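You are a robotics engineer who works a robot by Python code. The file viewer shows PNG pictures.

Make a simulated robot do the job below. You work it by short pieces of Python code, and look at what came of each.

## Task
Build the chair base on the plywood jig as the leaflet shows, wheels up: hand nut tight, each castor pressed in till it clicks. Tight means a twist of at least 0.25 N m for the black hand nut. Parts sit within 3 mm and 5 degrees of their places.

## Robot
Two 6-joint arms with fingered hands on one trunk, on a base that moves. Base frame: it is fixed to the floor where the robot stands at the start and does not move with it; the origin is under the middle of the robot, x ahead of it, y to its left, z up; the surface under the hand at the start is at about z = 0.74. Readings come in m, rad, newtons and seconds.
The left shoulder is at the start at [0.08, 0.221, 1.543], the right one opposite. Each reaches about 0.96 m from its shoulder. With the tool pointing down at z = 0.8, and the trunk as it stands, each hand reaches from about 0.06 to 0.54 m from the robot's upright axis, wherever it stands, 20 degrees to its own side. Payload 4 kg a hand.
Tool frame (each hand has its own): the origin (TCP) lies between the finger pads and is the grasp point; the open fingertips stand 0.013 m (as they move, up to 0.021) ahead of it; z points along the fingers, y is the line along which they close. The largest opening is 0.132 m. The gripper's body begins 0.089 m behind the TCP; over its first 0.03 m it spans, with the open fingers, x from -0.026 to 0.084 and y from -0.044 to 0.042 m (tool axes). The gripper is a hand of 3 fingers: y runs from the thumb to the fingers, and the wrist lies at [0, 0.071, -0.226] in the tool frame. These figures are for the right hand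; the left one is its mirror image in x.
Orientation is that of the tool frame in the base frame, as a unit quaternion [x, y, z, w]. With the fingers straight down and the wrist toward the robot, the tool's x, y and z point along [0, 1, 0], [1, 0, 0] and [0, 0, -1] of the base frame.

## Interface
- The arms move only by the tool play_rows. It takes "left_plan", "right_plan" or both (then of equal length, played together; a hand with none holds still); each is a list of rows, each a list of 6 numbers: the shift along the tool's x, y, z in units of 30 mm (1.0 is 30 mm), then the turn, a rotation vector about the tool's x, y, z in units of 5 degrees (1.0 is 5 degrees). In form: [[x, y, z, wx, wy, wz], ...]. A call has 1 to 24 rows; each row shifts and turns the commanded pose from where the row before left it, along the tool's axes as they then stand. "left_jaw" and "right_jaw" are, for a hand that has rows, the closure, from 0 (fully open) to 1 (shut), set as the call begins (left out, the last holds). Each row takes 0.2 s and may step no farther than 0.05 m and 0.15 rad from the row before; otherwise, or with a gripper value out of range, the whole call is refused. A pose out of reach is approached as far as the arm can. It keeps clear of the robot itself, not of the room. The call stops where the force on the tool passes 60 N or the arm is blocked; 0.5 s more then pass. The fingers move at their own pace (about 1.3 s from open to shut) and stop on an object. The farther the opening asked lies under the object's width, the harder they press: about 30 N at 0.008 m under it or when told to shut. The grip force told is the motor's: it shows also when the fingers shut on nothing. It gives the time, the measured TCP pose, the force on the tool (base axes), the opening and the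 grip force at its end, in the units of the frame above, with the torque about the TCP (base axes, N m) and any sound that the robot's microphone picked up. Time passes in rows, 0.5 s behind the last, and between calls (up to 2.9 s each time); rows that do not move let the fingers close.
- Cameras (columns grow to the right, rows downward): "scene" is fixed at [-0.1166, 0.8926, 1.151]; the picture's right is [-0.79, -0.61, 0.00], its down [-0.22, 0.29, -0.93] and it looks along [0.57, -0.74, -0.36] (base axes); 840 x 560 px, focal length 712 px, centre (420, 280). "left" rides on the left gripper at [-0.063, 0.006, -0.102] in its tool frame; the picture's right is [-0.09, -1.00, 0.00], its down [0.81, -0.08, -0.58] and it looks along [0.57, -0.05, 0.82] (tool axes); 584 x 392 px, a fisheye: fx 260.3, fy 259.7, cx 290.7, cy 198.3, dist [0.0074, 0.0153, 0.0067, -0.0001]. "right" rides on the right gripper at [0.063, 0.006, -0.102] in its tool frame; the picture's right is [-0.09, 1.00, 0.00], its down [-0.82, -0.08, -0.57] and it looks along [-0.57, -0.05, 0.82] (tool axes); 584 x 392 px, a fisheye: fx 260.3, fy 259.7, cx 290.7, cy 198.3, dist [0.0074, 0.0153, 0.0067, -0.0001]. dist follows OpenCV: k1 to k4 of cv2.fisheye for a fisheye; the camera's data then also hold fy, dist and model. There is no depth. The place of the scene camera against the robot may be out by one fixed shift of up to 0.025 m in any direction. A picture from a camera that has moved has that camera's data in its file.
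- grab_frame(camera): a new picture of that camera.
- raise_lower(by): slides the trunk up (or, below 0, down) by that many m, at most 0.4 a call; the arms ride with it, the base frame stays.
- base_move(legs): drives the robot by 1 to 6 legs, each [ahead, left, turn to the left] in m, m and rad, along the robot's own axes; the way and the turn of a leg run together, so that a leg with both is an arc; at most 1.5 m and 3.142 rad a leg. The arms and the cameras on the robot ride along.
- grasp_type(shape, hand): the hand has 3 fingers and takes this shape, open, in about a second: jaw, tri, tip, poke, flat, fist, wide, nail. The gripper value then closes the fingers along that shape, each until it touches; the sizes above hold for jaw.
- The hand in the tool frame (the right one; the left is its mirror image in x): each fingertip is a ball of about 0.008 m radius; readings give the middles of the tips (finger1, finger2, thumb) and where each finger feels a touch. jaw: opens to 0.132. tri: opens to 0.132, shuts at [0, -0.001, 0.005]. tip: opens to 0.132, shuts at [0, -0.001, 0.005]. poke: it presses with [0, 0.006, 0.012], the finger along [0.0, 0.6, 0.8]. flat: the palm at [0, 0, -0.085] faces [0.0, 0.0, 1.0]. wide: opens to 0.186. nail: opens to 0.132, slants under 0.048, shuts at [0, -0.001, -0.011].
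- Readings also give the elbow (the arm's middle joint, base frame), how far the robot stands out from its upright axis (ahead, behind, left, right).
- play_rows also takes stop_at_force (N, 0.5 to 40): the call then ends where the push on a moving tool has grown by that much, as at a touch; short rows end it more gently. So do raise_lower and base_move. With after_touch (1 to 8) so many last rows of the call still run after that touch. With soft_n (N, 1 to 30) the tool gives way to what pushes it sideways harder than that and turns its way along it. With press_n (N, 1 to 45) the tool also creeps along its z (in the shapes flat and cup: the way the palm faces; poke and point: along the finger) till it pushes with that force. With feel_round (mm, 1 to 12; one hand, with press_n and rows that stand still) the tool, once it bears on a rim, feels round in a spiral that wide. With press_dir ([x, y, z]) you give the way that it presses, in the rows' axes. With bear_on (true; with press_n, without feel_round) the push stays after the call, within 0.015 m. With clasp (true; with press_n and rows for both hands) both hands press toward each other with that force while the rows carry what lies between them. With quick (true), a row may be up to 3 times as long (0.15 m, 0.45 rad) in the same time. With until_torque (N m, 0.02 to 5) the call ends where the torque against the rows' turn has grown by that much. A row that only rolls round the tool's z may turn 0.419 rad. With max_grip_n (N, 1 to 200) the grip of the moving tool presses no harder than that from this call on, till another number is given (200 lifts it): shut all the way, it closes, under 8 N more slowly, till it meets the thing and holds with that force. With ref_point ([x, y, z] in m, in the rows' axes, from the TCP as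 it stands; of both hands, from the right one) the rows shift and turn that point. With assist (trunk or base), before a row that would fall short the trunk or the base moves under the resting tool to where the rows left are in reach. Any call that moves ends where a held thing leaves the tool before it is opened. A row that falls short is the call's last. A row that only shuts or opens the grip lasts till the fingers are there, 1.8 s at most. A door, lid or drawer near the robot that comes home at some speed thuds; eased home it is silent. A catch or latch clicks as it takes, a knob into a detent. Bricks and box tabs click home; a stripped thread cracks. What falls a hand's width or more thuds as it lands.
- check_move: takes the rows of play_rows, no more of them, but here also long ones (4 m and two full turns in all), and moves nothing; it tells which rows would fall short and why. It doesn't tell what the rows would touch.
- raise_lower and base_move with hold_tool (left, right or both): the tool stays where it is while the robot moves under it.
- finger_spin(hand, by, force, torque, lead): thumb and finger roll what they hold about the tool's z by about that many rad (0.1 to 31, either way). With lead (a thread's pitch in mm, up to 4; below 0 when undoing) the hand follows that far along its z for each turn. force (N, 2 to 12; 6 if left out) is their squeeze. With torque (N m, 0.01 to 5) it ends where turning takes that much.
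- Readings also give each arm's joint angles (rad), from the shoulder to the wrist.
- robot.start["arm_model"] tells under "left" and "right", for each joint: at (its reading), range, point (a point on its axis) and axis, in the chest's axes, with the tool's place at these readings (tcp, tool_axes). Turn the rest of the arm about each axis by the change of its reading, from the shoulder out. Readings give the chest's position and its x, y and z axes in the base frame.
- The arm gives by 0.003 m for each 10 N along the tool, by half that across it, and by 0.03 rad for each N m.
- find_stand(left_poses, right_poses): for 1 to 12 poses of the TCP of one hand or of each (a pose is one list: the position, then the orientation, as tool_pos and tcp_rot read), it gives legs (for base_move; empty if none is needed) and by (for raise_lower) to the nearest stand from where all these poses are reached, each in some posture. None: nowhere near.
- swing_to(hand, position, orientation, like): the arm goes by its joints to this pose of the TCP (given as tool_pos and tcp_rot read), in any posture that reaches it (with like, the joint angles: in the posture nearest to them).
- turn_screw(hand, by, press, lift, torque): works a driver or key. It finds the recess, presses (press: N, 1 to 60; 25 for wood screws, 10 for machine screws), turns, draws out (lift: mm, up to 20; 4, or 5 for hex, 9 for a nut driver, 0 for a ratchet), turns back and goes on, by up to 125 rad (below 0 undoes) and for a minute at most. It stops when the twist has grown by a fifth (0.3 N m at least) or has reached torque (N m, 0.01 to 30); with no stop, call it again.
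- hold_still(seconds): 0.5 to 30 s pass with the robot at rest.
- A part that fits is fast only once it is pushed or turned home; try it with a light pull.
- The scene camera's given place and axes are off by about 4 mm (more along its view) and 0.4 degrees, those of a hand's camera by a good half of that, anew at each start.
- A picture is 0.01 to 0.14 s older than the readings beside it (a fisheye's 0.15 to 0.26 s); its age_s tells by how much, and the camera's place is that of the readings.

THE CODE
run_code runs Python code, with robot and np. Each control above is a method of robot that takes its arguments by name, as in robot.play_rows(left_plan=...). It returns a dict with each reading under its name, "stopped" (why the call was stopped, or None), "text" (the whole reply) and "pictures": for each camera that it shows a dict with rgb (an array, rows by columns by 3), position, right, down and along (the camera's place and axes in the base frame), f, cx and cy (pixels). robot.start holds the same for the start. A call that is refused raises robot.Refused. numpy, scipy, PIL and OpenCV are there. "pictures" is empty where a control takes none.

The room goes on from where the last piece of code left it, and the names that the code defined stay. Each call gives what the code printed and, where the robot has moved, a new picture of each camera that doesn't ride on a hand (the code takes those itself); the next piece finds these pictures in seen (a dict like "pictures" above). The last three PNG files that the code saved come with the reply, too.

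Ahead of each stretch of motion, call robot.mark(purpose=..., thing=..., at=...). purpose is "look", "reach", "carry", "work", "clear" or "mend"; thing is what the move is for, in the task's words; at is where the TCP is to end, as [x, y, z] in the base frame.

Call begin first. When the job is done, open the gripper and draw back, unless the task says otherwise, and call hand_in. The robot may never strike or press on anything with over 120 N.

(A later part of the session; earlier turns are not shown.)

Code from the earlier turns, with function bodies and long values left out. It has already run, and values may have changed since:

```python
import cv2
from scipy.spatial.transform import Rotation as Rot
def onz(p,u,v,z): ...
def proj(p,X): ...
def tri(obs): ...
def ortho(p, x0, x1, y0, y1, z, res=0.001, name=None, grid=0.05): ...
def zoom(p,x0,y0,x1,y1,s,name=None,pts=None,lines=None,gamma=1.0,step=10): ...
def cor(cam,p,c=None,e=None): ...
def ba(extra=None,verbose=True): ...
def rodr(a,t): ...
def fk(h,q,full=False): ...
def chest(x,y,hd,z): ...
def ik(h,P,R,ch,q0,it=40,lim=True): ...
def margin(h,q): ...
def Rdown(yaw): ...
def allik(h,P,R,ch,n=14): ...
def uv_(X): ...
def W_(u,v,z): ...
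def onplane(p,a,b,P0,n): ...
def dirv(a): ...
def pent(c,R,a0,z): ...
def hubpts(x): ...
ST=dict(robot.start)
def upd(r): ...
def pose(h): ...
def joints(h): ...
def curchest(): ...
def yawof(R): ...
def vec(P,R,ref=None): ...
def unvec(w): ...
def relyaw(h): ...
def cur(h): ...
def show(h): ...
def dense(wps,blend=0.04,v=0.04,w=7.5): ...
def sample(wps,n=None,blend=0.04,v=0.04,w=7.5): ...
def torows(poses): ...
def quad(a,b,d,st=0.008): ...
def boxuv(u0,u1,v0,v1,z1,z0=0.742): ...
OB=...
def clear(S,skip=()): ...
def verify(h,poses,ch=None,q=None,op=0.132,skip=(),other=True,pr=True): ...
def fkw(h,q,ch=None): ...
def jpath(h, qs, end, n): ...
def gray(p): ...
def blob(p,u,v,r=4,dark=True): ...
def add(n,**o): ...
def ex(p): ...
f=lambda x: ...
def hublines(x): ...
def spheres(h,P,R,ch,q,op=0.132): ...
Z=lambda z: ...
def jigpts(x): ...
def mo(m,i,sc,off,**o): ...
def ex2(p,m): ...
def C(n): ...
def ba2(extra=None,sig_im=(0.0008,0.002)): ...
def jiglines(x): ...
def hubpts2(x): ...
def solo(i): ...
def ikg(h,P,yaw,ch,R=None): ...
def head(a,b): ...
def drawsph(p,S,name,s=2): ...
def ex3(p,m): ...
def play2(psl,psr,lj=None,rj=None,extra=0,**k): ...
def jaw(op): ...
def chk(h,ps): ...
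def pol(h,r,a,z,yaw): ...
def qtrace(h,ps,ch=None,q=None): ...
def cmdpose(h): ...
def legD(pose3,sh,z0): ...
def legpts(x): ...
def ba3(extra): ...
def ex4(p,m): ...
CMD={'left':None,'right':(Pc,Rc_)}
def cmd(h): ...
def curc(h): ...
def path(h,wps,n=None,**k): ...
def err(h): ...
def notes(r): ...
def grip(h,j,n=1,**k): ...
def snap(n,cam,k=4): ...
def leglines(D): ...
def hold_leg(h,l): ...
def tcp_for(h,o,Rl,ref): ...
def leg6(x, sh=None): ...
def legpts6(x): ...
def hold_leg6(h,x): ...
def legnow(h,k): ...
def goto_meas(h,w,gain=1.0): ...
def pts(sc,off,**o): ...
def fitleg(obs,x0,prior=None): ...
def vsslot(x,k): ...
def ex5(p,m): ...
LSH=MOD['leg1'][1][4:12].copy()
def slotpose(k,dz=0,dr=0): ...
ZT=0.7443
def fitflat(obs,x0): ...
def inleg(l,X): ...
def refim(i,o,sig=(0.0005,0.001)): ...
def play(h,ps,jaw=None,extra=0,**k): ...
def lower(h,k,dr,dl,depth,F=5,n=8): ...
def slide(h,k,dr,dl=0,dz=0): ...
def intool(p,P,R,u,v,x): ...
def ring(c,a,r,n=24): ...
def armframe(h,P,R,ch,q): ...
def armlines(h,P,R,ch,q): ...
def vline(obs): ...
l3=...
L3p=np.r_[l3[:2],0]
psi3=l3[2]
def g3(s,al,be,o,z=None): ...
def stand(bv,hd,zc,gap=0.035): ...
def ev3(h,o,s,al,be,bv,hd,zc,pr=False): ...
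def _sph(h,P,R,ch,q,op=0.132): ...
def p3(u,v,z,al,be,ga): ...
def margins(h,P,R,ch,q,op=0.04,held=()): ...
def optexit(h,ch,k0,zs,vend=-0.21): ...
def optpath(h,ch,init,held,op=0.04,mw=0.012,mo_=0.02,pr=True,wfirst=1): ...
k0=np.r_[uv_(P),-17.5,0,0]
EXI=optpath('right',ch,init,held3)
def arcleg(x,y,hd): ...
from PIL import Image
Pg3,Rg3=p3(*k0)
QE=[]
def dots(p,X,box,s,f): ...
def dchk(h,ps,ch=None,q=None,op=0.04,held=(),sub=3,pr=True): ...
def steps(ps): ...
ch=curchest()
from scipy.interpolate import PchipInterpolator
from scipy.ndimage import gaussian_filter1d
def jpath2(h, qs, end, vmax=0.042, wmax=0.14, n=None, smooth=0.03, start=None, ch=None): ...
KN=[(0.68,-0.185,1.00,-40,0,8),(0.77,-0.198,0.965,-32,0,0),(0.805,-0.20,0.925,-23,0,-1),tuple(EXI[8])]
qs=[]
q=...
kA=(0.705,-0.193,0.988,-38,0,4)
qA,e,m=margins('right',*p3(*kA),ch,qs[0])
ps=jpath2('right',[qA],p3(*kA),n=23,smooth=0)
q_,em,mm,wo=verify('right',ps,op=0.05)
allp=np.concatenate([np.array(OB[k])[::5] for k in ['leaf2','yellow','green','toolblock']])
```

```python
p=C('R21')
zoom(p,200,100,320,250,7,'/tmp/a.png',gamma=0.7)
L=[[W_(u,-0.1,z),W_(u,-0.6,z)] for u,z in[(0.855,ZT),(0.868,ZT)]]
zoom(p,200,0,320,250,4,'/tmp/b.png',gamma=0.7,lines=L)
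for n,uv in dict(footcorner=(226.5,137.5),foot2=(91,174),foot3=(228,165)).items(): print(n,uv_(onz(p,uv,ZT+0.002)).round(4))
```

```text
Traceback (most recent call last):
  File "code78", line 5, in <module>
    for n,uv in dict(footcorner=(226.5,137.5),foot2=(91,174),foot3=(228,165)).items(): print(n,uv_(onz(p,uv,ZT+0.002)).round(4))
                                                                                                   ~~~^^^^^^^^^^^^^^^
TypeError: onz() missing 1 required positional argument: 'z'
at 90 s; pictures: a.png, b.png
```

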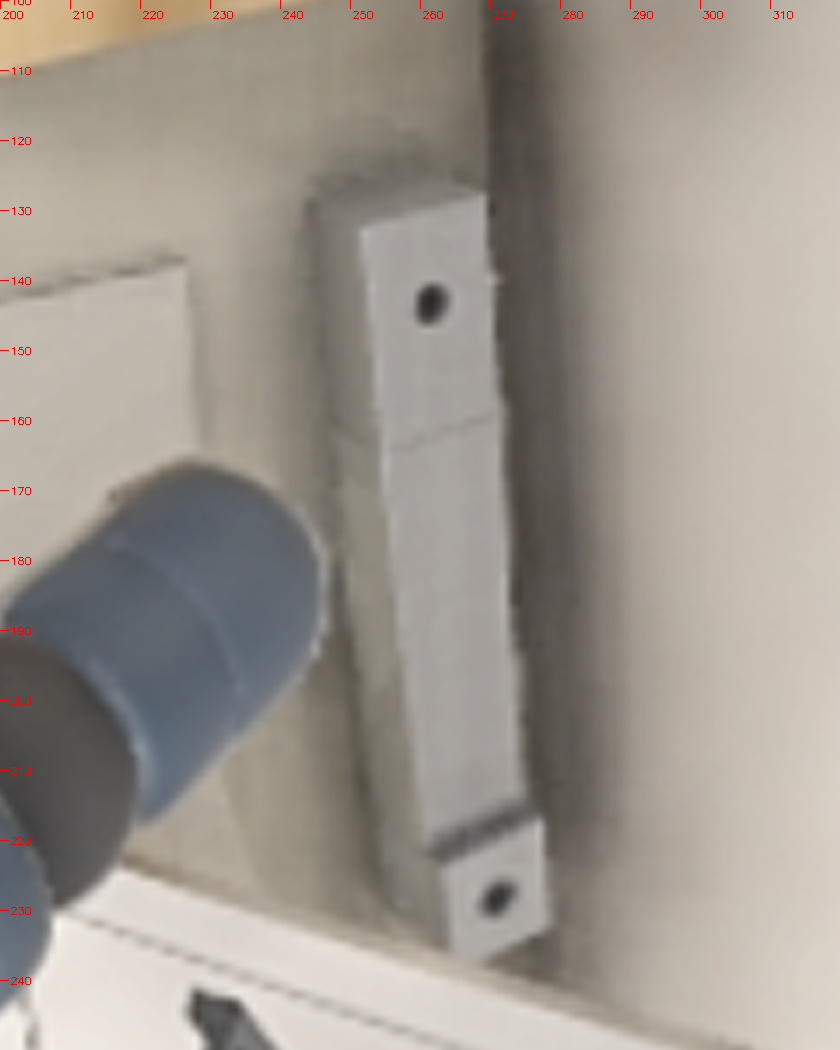

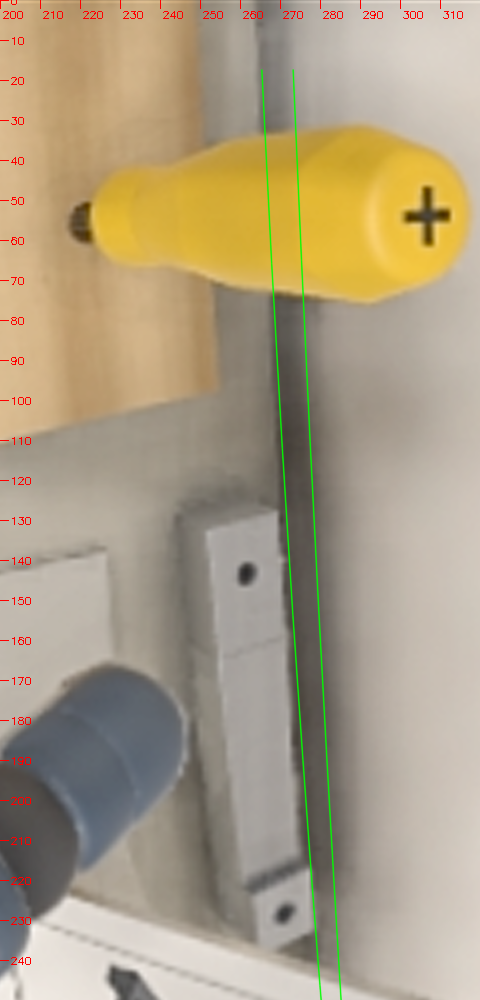

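```python
for n,uv in dict(footcorner=(226.5,137.5),foot2=(91,174),foot3=(228,165),edge=(269,110),edge2=(264.3,10)).items(): print(n,uv_(onz(p,*uv,ZT+0.001)).round(4))
o=pts(7,(200,100),pin=(431.5,303.5),soc=(497.5,899),itm=(361,229),itp=(487,192),stm=(439,865),stp=(543,818),otp=(553,922))
print({k:proj(p,legD(l3[:3],LSH,ZT)[k][None])[0].round(1) for k in o}); print(o)
l3n=fitflat({'R21':o},l3[:3]); print(uv_(np.r_[l3n[:2],0]),uv_(L3p))
```

```text
footcorner [ 0.7775 -0.263   0.7453]
foot2 [ 0.5886 -0.2468  0.7453]
foot3 [ 0.7732 -0.3059  0.7453]
edge [ 0.852  -0.2389  0.7453]
edge2 [ 0.8532 -0.0896  0.7453]
{'pin': array([262.7, 143.9]), 'soc': array([272.9, 228.3]), 'itm': array([252.7, 133.4]), 'itp': array([270.3, 128.3]), 'stm': array([265.1, 224.2]), 'stp': array([279.2, 217.1]), 'otp': array([280.3, 232.1])}
{'pin': (261.64285714285717, 143.35714285714286), 'soc': (271.07142857142856, 228.42857142857142), 'itm': (251.57142857142856, 132.71428571428572), 'itp': (269.57142857142856, 127.42857142857143), 'stm': (262.7142857142857, 223.57142857142856), 'stp': (277.57142857142856, 216.85714285714286), 'otp': (279.0, 231.71428571428572)}
flat leg [  0.7826  -0.3714 -97.2112] [-0.  -0.3  0.2 -0.2 -0.  -0.4 -0.2 -0.   0.7  0.5  0.1  0.2 -0.3  0.5]
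[ 0.8206 -0.2776  0.    ] [ 0.8224 -0.2794  0.    ]
at 90 s; pictures: none, as the robot has not moved
```

```python
k0n=np.array(k0); k0n[0]-=0.0015
init=[k0n,EXI[1],EXI[2],EXI[3],EXI[4],EXI[5],EXI[6],(0.803,-0.21,0.875,-18,0,-4),(0.795,-0.203,0.91,-22,0,-1),(0.775,-0.198,0.945,-28,0,0),(0.742,-0.195,0.972,-34,0,2),kA]
ENT=optpath('right',ch,init,(),op=0.04,mw=0.016,mo_=0.022)
```

```text
[  0.82   -0.351   0.763 -17.5     0.      0.   ] [ 0.48  0.6   0.35  0.02 -1.34  0.03] {'wall': (3, 'finger'), 'leaf2': (6, 'fore1')}
[  0.813  -0.359   0.786 -15.043  -1.559  -0.556] [ 0.51  0.49  0.63  0.03 -1.56 -0.  ] {'wall': (8, 'finger'), 'leaf2': (15, 'fore1')}
[  0.806  -0.36    0.807 -15.057  -2.311  -0.662] [ 0.52  0.41  0.84  0.04 -1.68 -0.01] {'wall': (15, 'wrist'), 'leaf2': (20, 'fore1')}
[  0.805  -0.343   0.819 -15.056  -3.434  -1.984] [ 0.5   0.38  0.91  0.08 -1.73  0.02] {'wall': (16, 'finger'), 'leaf2': (25, 'hand')}
[  0.806  -0.315   0.825 -15.432  -5.309  -4.829] [ 0.46  0.38  0.93  0.15 -1.74  0.08] {'wall': (15, 'finger'), 'leaf2': (21, 'palm')}
[  0.808  -0.28    0.829 -15.104  -5.898  -9.627] [ 0.41  0.39  0.92  0.24 -1.73  0.2 ] {'wall': (12, 'finger'), 'leaf2': (18, 'palm')}
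[  0.808  -0.231   0.848 -15.652  -0.282 -12.646] [ 0.28  0.4   0.98  0.24 -1.74  0.44] {'wall': (12, 'wrist'), 'leaf2': (18, 'hand'), 'yellow': (19, 'cam'), 'toolblock': (24, 'thumb')}
[  0.801  -0.208   0.875 -17.297   0.096  -5.306] [ 0.21  0.36  1.12  0.18 -1.83  0.41] {'wall': (20, 'finger'), 'leaf2': (25, 'palm'), 'yellow': (28, 'cam')}
[  0.795  -0.202   0.91  -21.803   0.08   -1.256] [ 0.17  0.28  1.33  0.13 -1.91  0.4 ] {'leaf2': (23, 'palm')}
[  0.775  -0.198   0.945 -28.069  -0.009  -0.006] [ 0.12  0.17  1.57  0.09 -1.94  0.42] {}
[  0.742  -0.195   0.972 -34.083  -0.061   1.793] [ 0.06  0.05  1.79  0.03 -1.94  0.45] {}
[  0.705  -0.193   0.988 -38.094  -0.036   3.578] [-0.02 -0.06  1.94 -0.02 -1.93  0.49] {}
at 90 s; pictures: none, as the robot has not moved
```

```python
from scipy.interpolate import CubicSpline
def kpath(h,K,n,start=True):
    K=np.array(K,float); d=np.linalg.norm(np.diff(K,axis=0)*[1,1,1,.003,.003,.003],axis=1); s=np.r_[0,np.cumsum(d)]/d.sum()
    sp=np.ones(n); sp[0]=.45; sp[1]=.85; sp[-1]=.35; sp[-2]=.75; t=np.r_[0,np.cumsum(sp)]/sp.sum()
    ps=[p3(*k) for k in CubicSpline(s,K,bc_type='natural')(t)]
    if start: ps[0]=cmd(h)
    return ps
K=list(ENT[2:][::-1]); K[0]=kA
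ps=kpath('right',K,18); steps(ps); q_,em,mm,wo=verify('right',ps,op=0.04); b=dchk('right',ps,op=0.04)
assert em<1e-3 and min(v[0] for v in b.values())>0.01
r=play('right',ps,extra=2)
snap('R22','right'); snap('S13','scene')
zoom(C('R22'),0,0,584,392,2,'/tmp/a.png',lines=leglines(legD(l3n[:3],LSH,ZT)))
zoom(C('S13'),380,0,680,220,3.5,'/tmp/b.png')
print(ST['chest position'])
```

```text
max step 0.021 m 0.073 rad
right 18 rows; ikerr 0.0000 margin (0.06, 4, 4) dq 0.12 clear (0.011, 'wall', 'wrist', 11) other arm 0.326 qend [ 0.52  0.4   0.85  0.04 -1.69 -0.01]
{'wall': (np.float64(0.0107), 'wrist', 12), 'leaf2': (np.float64(0.0117), 'palm', 12), 'yellow': (np.float64(0.0171), 'cam', 10), 'green': (np.float64(0.0361), 'cam', 8), 'toolblock': (np.float64(0.0231), 'thumb', 10)}
right P [ 0.7589 -0.4516  0.8069] yaw -6.87 tilt [  0.39 -15.16] F [0.2, 0.0, 0.3] T [0.05, -0.02, -0.04] w 0.0388 g 0.1 q [ 0.52  0.39  0.88  0.04 -1.7  -0.02]
  meas-cmd mm [ 0.1  0.3 -0.1] deg [ 0.14 -0.17  0.06]
  joint err mrad [-2.6  1.2 -2.  -3.2  0.3  1.7] last moves [ 51.  29. -96. -99.  56. -84.]
[0.1207, -0.2331, 1.5172]
at 94 s; pictures: scene, a.png, b.png
```

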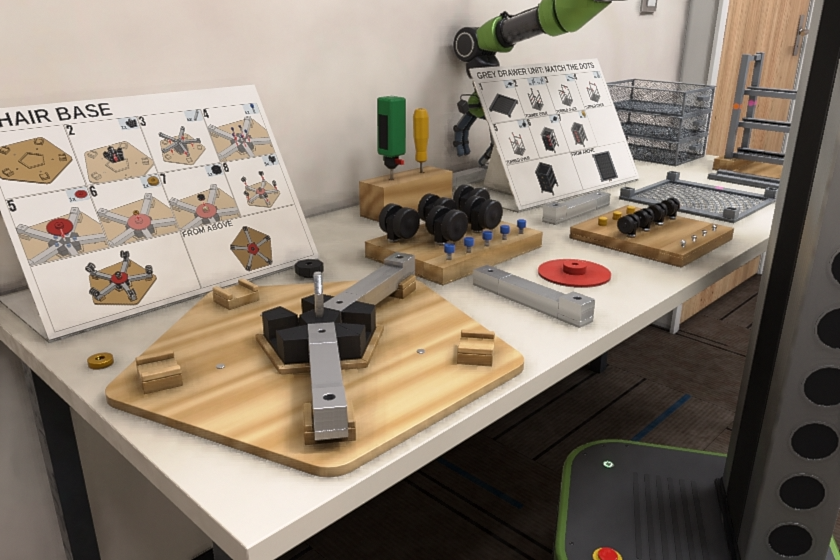

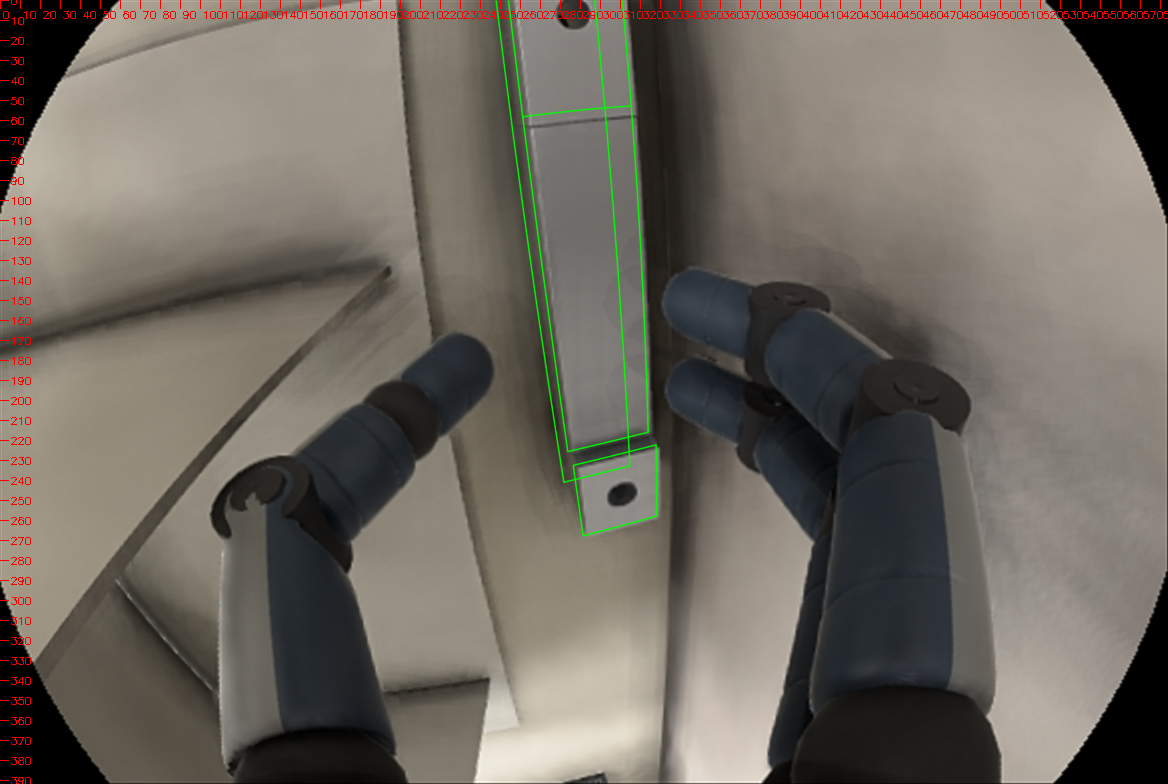

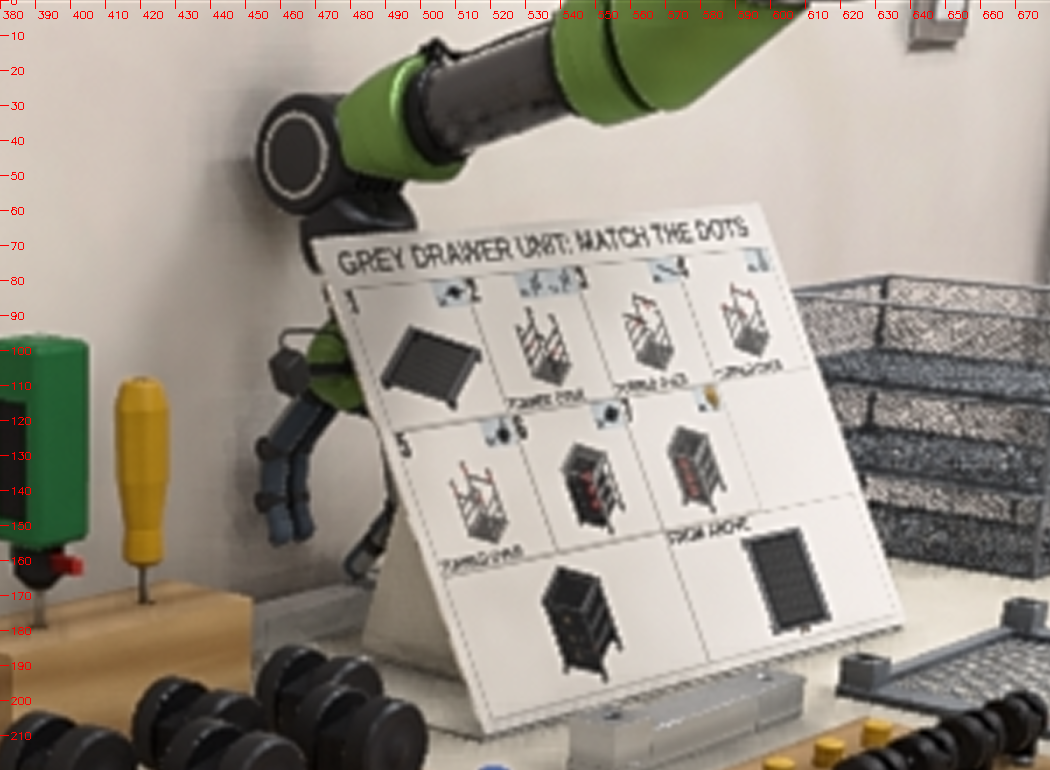

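```python
p=C('R22')
zoom(p,230,0,350,120,8,'/tmp/a.png',gamma=0.7); zoom(p,250,180,370,300,8,'/tmp/b.png',gamma=0.7)
def circles(p,S,box,s,f,names=None,lines=None):
    im=zoom(p,*box,s,lines=lines)
    for X,r_,nm in S:
        if names and nm not in names: continue
        u,v=proj(p,X[None])[0]; d=(X-p['position'])@p['along']; cv2.circle(im,(int((u-box[0])*s*16),int((v-box[1])*s*16)),int(r_/d*p['f']*s*16),(255,0,255),1,cv2.LINE_AA,4)
    Image.fromarray(im).save(f)
ch=curchest()
circles(C('S13'),_sph('right',*pose('right'),ch,joints('right'),0.039),(430,0,570,130),7,'/tmp/c.png',names=('wrist','fore1','fore2'),lines=[[W_(0.739,-0.2613,1.009),W_(0.696,-0.6705,1.009)]])
```

```text
at 94 s; pictures: a.png, b.png, c.png
```

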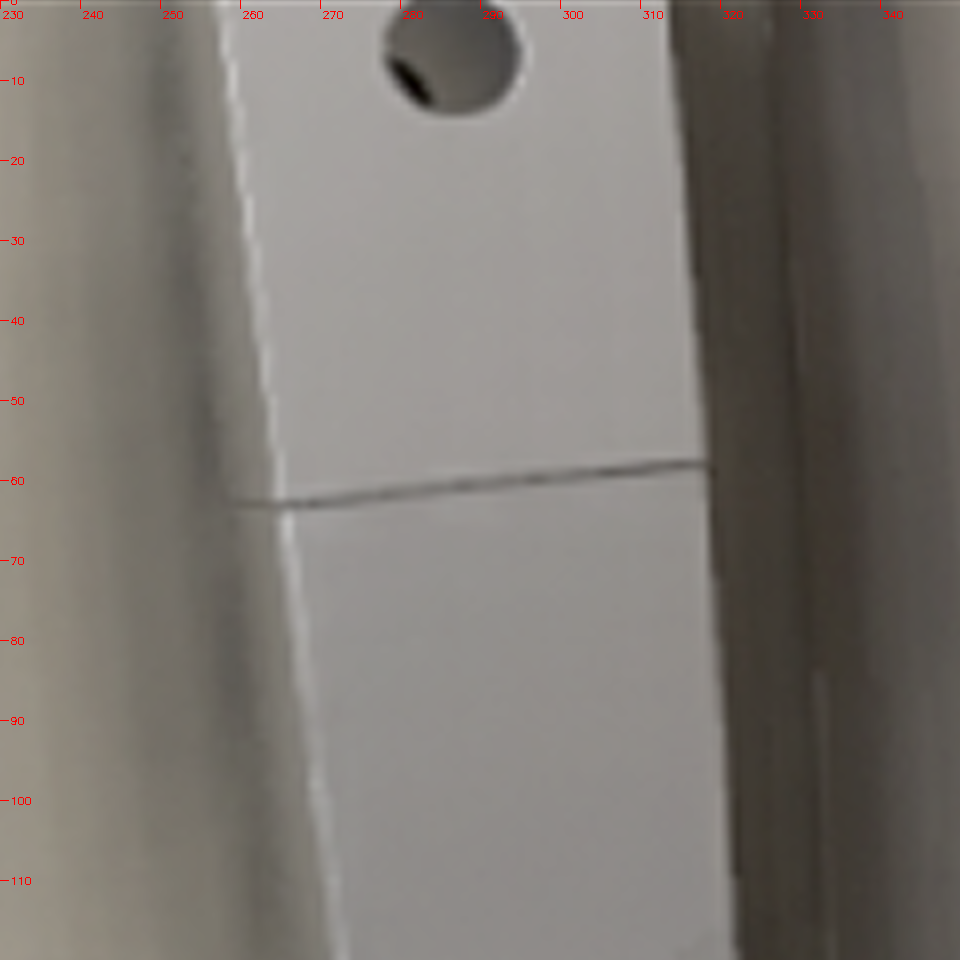

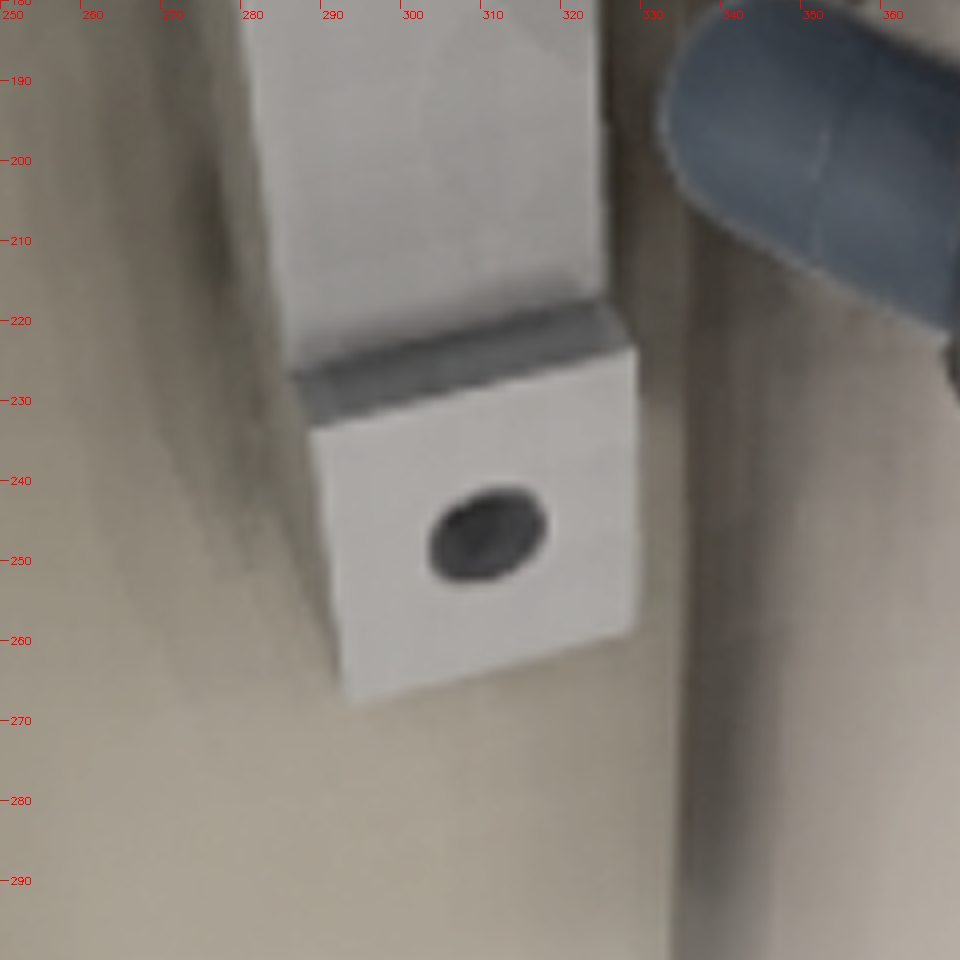

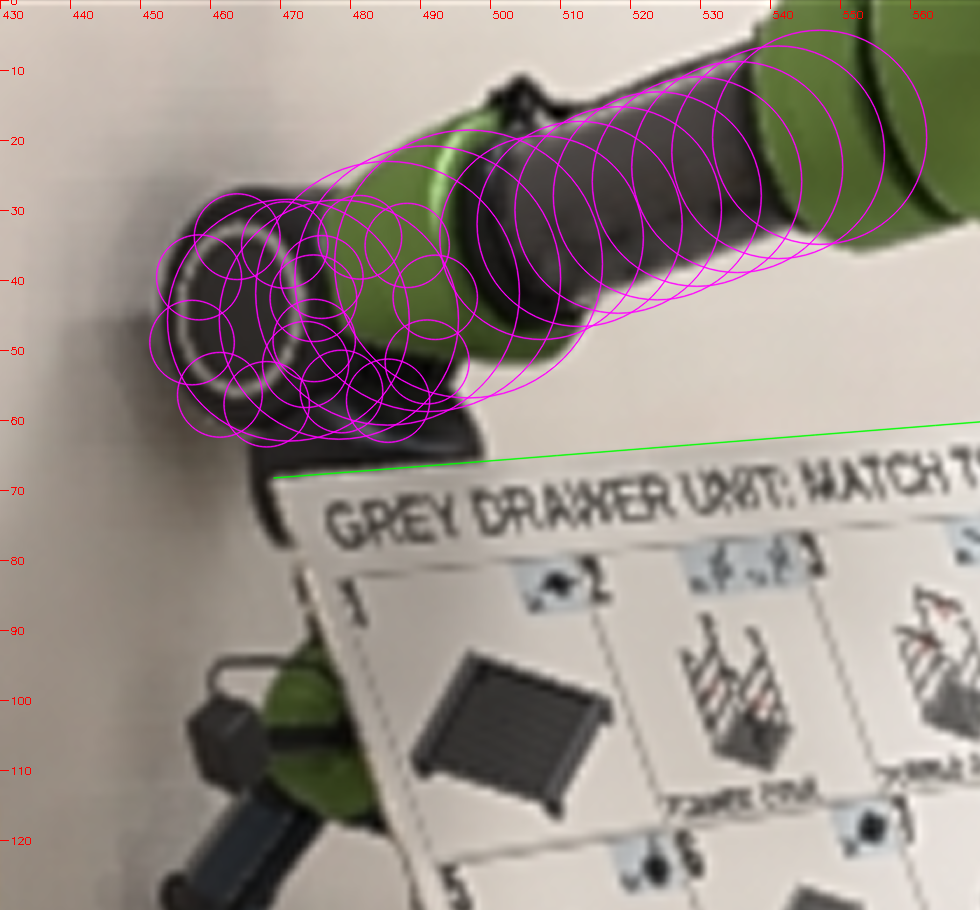

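```python
o={**pts(8,(230,0),pin=(452,50),sem=(287,506),sep=(708,463)),**pts(8,(250,180),soc=(488,535),stm=(310,431),stp=(636,346),otm=(347,706),otp=(638,630),slm=(292,375),slp=(603,298))}
l3m=fitflat({'R22':o},l3n[:3]); print(uv_(np.r_[l3m[:2],0]))
x6=fitleg({'R22':o},np.r_[l3m[:2],ZT,l3m[2],0,0]); print(uv_(x6[:3]))
print(uv_(onz(p,335.5,230,ZT)),uv_(onz(p,333.7,299,ZT)),uv_(onz(p,329,40,ZT)))
L3p=np.r_[l3m[:2],0]; print(psi3,l3m[2])
for s_ in(0.072,0.078,0.082):
  for al in(-16.5,-17.5,-19):
    P,R,zt=g3(s_,al,0,90+l3m[2]-psi3); q,e,m=margins('right',P,R,ch,joints('right'),op=0.039); print(s_,al,uv_(P).round(4),round(zt,4),q.round(2),{a:(round(b[0]*1000,1),b[1]) for a,b in m.items() if b[0]<0.03})
```

```text
flat leg [  0.784   -0.374  -97.2541] [ 0.3 -2.5 -1.1 -1.1  0.1 -1.1  0.   1.   0.3  0.7  0.5  1.1  0.2  0.9  0.2  0.6 -0.3  0.8  0.6  0.7]
[ 0.8223 -0.28    0.    ]
leg [  0.7846  -0.3751   0.7412 -97.4246  -0.1428  -0.5497] res [ 1.1 -0.2 -0.8 -0.1 -0.8  0.3 -0.3  0.2  0.6 -0.7  0.1  0.5  0.4  0.2 -0.3 -0.3 -0.4 -0.1  0.4  0.2]
[ 0.823  -0.281   0.7412]
[ 0.8534 -0.4562  0.7443] [ 0.8526 -0.5638  0.7443] [ 0.8539 -0.3008  0.7443]
-96.6531286203451 -97.25410873359642
0.072 -16.5 [ 0.8212 -0.352   0.7629] 0.7644 [ 0.48  0.67  0.21  0.02 -1.29  0.04] {'wall': (np.float64(1.5), 'finger'), 'leaf2': (np.float64(10.6), 'thumb')}
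0.072 -17.5 [ 0.8211 -0.352   0.7633] 0.7652 [ 0.48  0.58  0.39  0.02 -1.36  0.04] {'wall': (np.float64(2.0), 'finger'), 'leaf2': (np.float64(6.2), 'fore1')}
0.072 -19 [ 0.821  -0.352   0.7638] 0.7663 [ 0.48  0.52  0.5   0.02 -1.39  0.04] {'wall': (np.float64(2.9), 'finger'), 'leaf2': (np.float64(-1.7), 'fore1')}
0.078 -16.5 [ 0.8212 -0.358   0.7629] 0.7644 [ 0.49  0.67  0.21  0.02 -1.29  0.03] {'wall': (np.float64(1.5), 'finger'), 'leaf2': (np.float64(11.3), 'thumb')}
0.078 -17.5 [ 0.8211 -0.358   0.7633] 0.7652 [ 0.49  0.58  0.39  0.02 -1.36  0.03] {'wall': (np.float64(2.0), 'finger'), 'leaf2': (np.float64(6.5), 'fore1')}
0.078 -19 [ 0.821  -0.358   0.7638] 0.7663 [ 0.49  0.52  0.5   0.02 -1.39  0.03] {'wall': (np.float64(2.9), 'finger'), 'leaf2': (np.float64(-1.3), 'fore1')}
0.082 -16.5 [ 0.8212 -0.362   0.7629] 0.7644 [ 0.5   0.67  0.21  0.01 -1.29  0.02] {'wall': (np.float64(1.5), 'finger'), 'leaf2': (np.float64(11.4), 'thumb')}
0.082 -17.5 [ 0.8211 -0.362   0.7633] 0.7652 [ 0.5   0.58  0.39  0.01 -1.36  0.02] {'wall': (np.float64(2.0), 'finger'), 'leaf2': (np.float64(6.8), 'fore1')}
0.082 -19 [ 0.821  -0.362   0.7638] 0.7663 [ 0.5   0.52  0.5   0.01 -1.39  0.02] {'wall': (np.float64(2.9), 'finger'), 'leaf2': (np.float64(-1.0), 'fore1')}
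at 94 s; pictures: none, as the robot has not moved
```

```python
print(tri([(C('R21'),261.64,143.36),(C('R22'),*o['pin'])]),tri([(C('R21'),271.07,228.43),(C('R22'),*o['soc'])]))
ga=l3m[2]-psi3
Pg3,Rg3,zt=g3(0.078,-17.3,0,90+ga); kg=np.r_[uv_(Pg3),-17.3,0,ga]; kg[2]-=0.0015
kc=ENT[2]; k1=np.array([0.8165,-0.359,0.782,-15.8,-1,ga]); k2=np.array([0.8203,-0.358,0.769,-16.6,-0.3,ga])
ps=kpath('right',[kc,k1,k2,kg],9); steps(ps); q=joints('right')
for P,R in ps:
    q,e,m=margins('right',P,R,ch,q,op=0.039); t=np.array(ST['right_fingertips'])@R.T+P
    print(uv_(P).round(4),q.round(2),{a:(round(b[0]*1000,1),b[1]) for a,b in m.items() if b[0]<0.03},'tips',[(round((uv_(a)[0]-0.8215)*1000,1),round(a[2],4)) for a in t[[0,2]]])
chk('right',ps)
```

```text
(array([ 0.785 , -0.3746,  0.764 ]), [0.0001, 0.0001]) (array([ 0.7652, -0.5345,  0.7707]), [0.0004, 0.0004])
max step 0.007 m 0.010 rad
[ 0.8063 -0.3603  0.807 ] [ 0.52  0.4   0.86  0.04 -1.69 -0.01] {'wall': (np.float64(15.0), 'wrist'), 'leaf2': (np.float64(19.8), 'fore1')} tips [(np.float64(12.2), np.float64(0.8091)), (np.float64(-41.6), np.float64(0.7957))]
[ 0.8075 -0.3602  0.8043] [ 0.51  0.41  0.83  0.04 -1.67 -0.01] {'wall': (np.float64(14.1), 'wrist'), 'leaf2': (np.float64(18.8), 'fore1')} tips [(np.float64(13.4), np.float64(0.8064)), (np.float64(-40.4), np.float64(0.793))]
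[ 0.8096 -0.36    0.7992] [ 0.51  0.42  0.79  0.04 -1.64 -0.  ] {'wall': (np.float64(12.1), 'finger'), 'leaf2': (np.float64(16.8), 'fore1')} tips [(np.float64(15.6), np.float64(0.8013)), (np.float64(-38.2), np.float64(0.7878))]
[ 0.8122 -0.3598  0.7931] [ 0.51  0.44  0.73  0.03 -1.61  0.  ] {'wall': (np.float64(9.7), 'finger'), 'leaf2': (np.float64(15.0), 'fore1')} tips [(np.float64(18.1), np.float64(0.7953)), (np.float64(-35.7), np.float64(0.7817))]
[ 0.8146 -0.3594  0.7871] [ 0.51  0.47  0.67  0.03 -1.57  0.01] {'wall': (np.float64(7.5), 'finger'), 'leaf2': (np.float64(13.5), 'fore1')} tips [(np.float64(20.5), np.float64(0.7893)), (np.float64(-33.2), np.float64(0.7756))]
[ 0.8169 -0.3589  0.781 ] [ 0.5   0.5   0.6   0.03 -1.52  0.01] {'wall': (np.float64(5.5), 'finger'), 'leaf2': (np.float64(12.3), 'fore1')} tips [(np.float64(22.8), np.float64(0.7832)), (np.float64(-30.9), np.float64(0.7694))]
[ 0.8189 -0.3584  0.7748] [ 0.5   0.53  0.53  0.02 -1.47  0.02] {'wall': (np.float64(3.7), 'finger'), 'leaf2': (np.float64(11.3), 'fore1')} tips [(np.float64(24.9), np.float64(0.7772)), (np.float64(-28.8), np.float64(0.7631))]
[ 0.8204 -0.358   0.7686] [ 0.5   0.56  0.44  0.02 -1.41  0.03] {'wall': (np.float64(2.4), 'finger'), 'leaf2': (np.float64(9.9), 'fore1')} tips [(np.float64(26.3), np.float64(0.7711)), (np.float64(-27.2), np.float64(0.7567))]
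[ 0.8209 -0.358   0.7639] [ 0.49  0.59  0.37  0.02 -1.36  0.03] {'wall': (np.float64(2.0), 'finger'), 'leaf2': (np.float64(8.7), 'fore1')} tips [(np.float64(26.9), np.float64(0.7666)), (np.float64(-26.5), np.float64(0.7517))]
[ 0.8211 -0.358   0.7617] [ 0.49  0.61  0.33  0.02 -1.33  0.03] {'wall': (np.float64(1.9), 'finger'), 'leaf2': (np.float64(8.3), 'fore1')} tips [(np.float64(27.1), np.float64(0.7645)), (np.float64(-26.3), np.float64(0.7494))]
every row is in reach
at 94 s; pictures: scene
```

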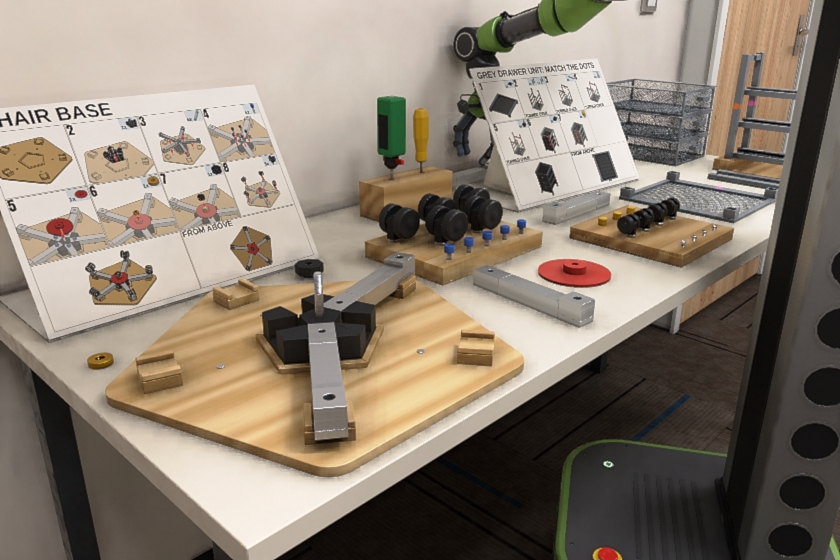

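```python
r=play('right',ps,stop_at_force=3,extra=1)
print(uv_(pose('right')[0]),r.get('right_touch'))
snap('R23','right'); snap('S14','scene')
zoom(C('R23'),0,0,584,392,2,'/tmp/a.png',lines=leglines(legD(l3m[:3],LSH,ZT)),gamma=0.7)
ch=curchest()
zoom(C('S14'),430,0,570,200,5,'/tmp/b.png')
```

```text
STOPPED stopped in row 9 (right hand): the force on the tool changed by as much as was asked; the commanded pose now lies on the row's line, as far along as the tool got
  >> stopped in row 9 (right hand): the force on the tool changed by as much as was asked; the commanded pose now lies on the row's line, as far along as the tool got
right P [ 0.7726 -0.4521  0.769 ] yaw -6.96 tilt [ -1.81 -16.35] F [-1.6, 0.8, 0.0] T [-0.02, -0.05, 0.03] w 0.0393 g 0.0 q [ 0.5   0.53  0.51  0.02 -1.45  0.02]
[ 0.8201 -0.3589  0.769 ] [[0.0111, 0.0499, -0.0092], [-0.012, 0.0495, -0.009], None]
at 97 s; pictures: scene, a.png, b.png
```

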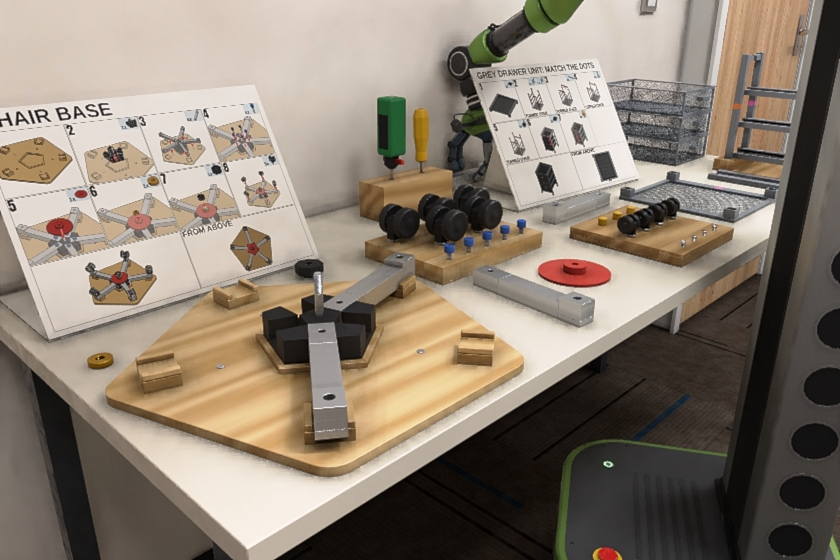

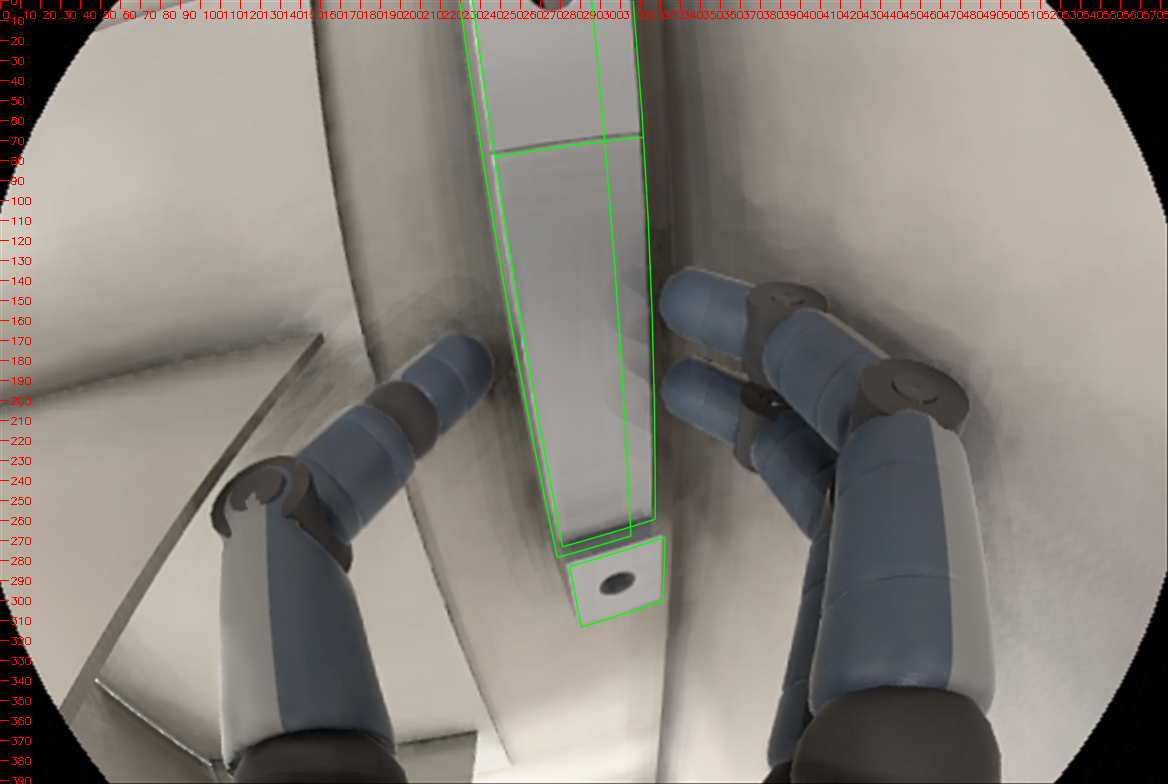

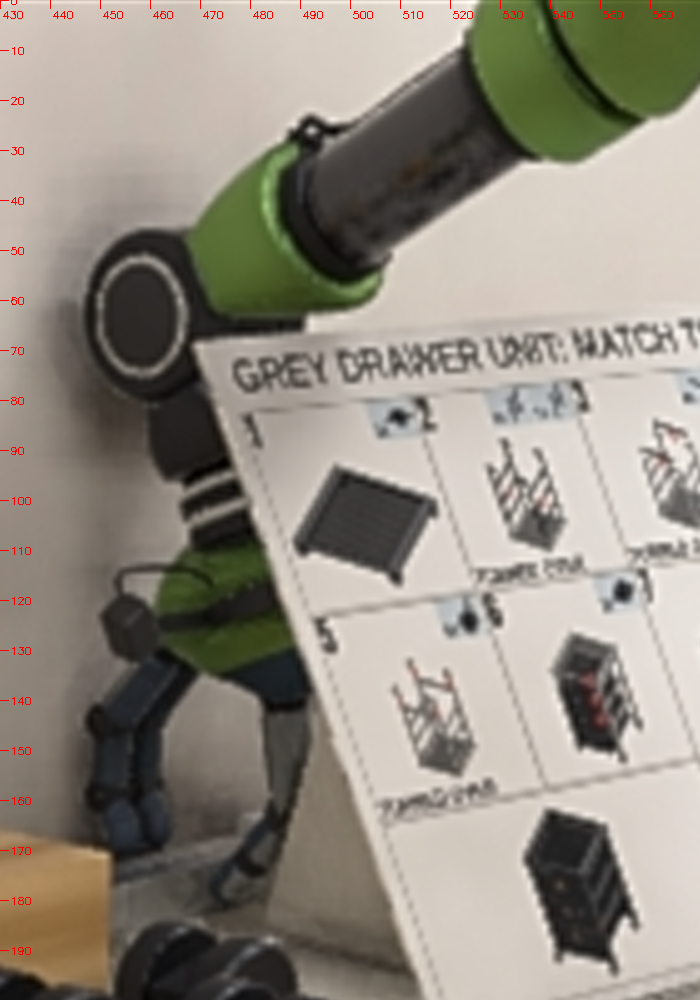

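```python
WALL=0.8655
Pc,Rc_=cmd('right'); print(uv_(Pc),vec(Pc,Rc_))
kg2=np.array([0.8190,-0.3585,0.7615,-17.2,0,ga]); kc=np.r_[uv_(Pc),-16.6,-0.2,ga]; km=np.array([0.8188,-0.3585,0.7672,-16.9,-0.1,ga])
ps=[cmd('right'),p3(*km),p3(*(km+kg2)/2),p3(*kg2)]; q=joints('right')
for P,R in ps:
    q,e,m=margins('right',P,R,ch,q,op=0.039); t=np.array(ST['right_fingertips'])@R.T+P
    print(uv_(P).round(4),q.round(2),{a:(round(b[0]*1000,1),b[1]) for a,b in m.items() if b[0]<0.03},'tips',[(round((uv_(a)[0]-0.8215)*1000,1),round(a[2],4)) for a in t[[0,2]]])
r=play('right',ps,stop_at_force=4,extra=1)
print(uv_(pose('right')[0]),r.get('right_touch'))
```

```text
[ 0.8203 -0.3579  0.7696] [  0.773   -0.4512   0.7696  -7.1996  -1.8916 -16.9592]
[ 0.8203 -0.3579  0.7696] [ 0.49  0.54  0.49  0.02 -1.43  0.03] {'wall': (np.float64(0.1), 'finger'), 'leaf2': (np.float64(7.7), 'fore1')} tips [(np.float64(26.3), np.float64(0.7723)), (np.float64(-27.1), np.float64(0.7574))]
[ 0.8188 -0.3585  0.7672] [ 0.49  0.55  0.46  0.02 -1.42  0.03] {'wall': (np.float64(1.6), 'finger'), 'leaf2': (np.float64(6.5), 'fore1')} tips [(np.float64(24.7), np.float64(0.7698)), (np.float64(-28.7), np.float64(0.7551))]
[ 0.8189 -0.3585  0.7644] [ 0.49  0.56  0.42  0.02 -1.39  0.03] {'wall': (np.float64(1.6), 'finger'), 'leaf2': (np.float64(5.9), 'fore1')} tips [(np.float64(24.8), np.float64(0.767)), (np.float64(-28.6), np.float64(0.7522))]
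[ 0.819  -0.3585  0.7615] [ 0.49  0.58  0.37  0.02 -1.36  0.03] {'wall': (np.float64(1.5), 'finger'), 'leaf2': (np.float64(5.6), 'fore1')} tips [(np.float64(24.9), np.float64(0.7642)), (np.float64(-28.4), np.float64(0.7493))]
STOPPED stopped in row 4 (right hand): the force on the tool changed by as much as was asked; the commanded pose now lies on the row's line, as far along as the tool got
  >> stopped in row 4 (right hand): the force on the tool changed by as much as was asked; the commanded pose now lies on the row's line, as far along as the tool got
right P [ 0.7719 -0.4519  0.7632] yaw -7.46 tilt [ -2.02 -17.23] F [-3.1, 0.1, 0.1] T [0.02, -0.08, -0.03] w 0.0399 g 0.1 q [ 0.5   0.54  0.48  0.02 -1.4   0.03]
[ 0.8194 -0.3588  0.7632] [[0.0116, 0.0507, -0.0077], [-0.0104, 0.0507, -0.0086], None]
at 98 s; pictures: scene
```

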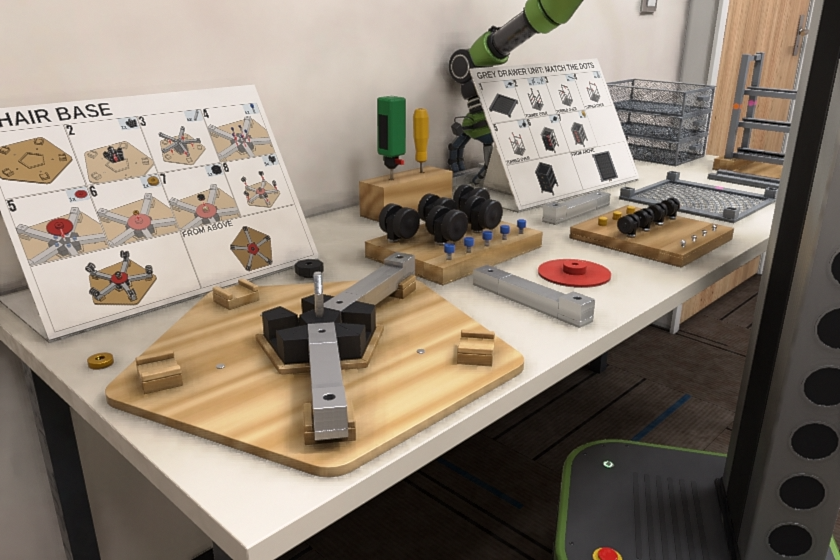

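```python
snap('R24','right'); p=C('R24')
zoom(p,200,0,350,130,7,'/tmp/a.png',gamma=0.7); zoom(p,240,220,370,340,8,'/tmp/b.png',gamma=0.7)
zoom(p,0,0,584,392,2,'/tmp/c.png',lines=leglines(legD(l3m[:3],LSH,ZT)),gamma=0.7)
```

```text
at 98 s; pictures: a.png, b.png, c.png
```

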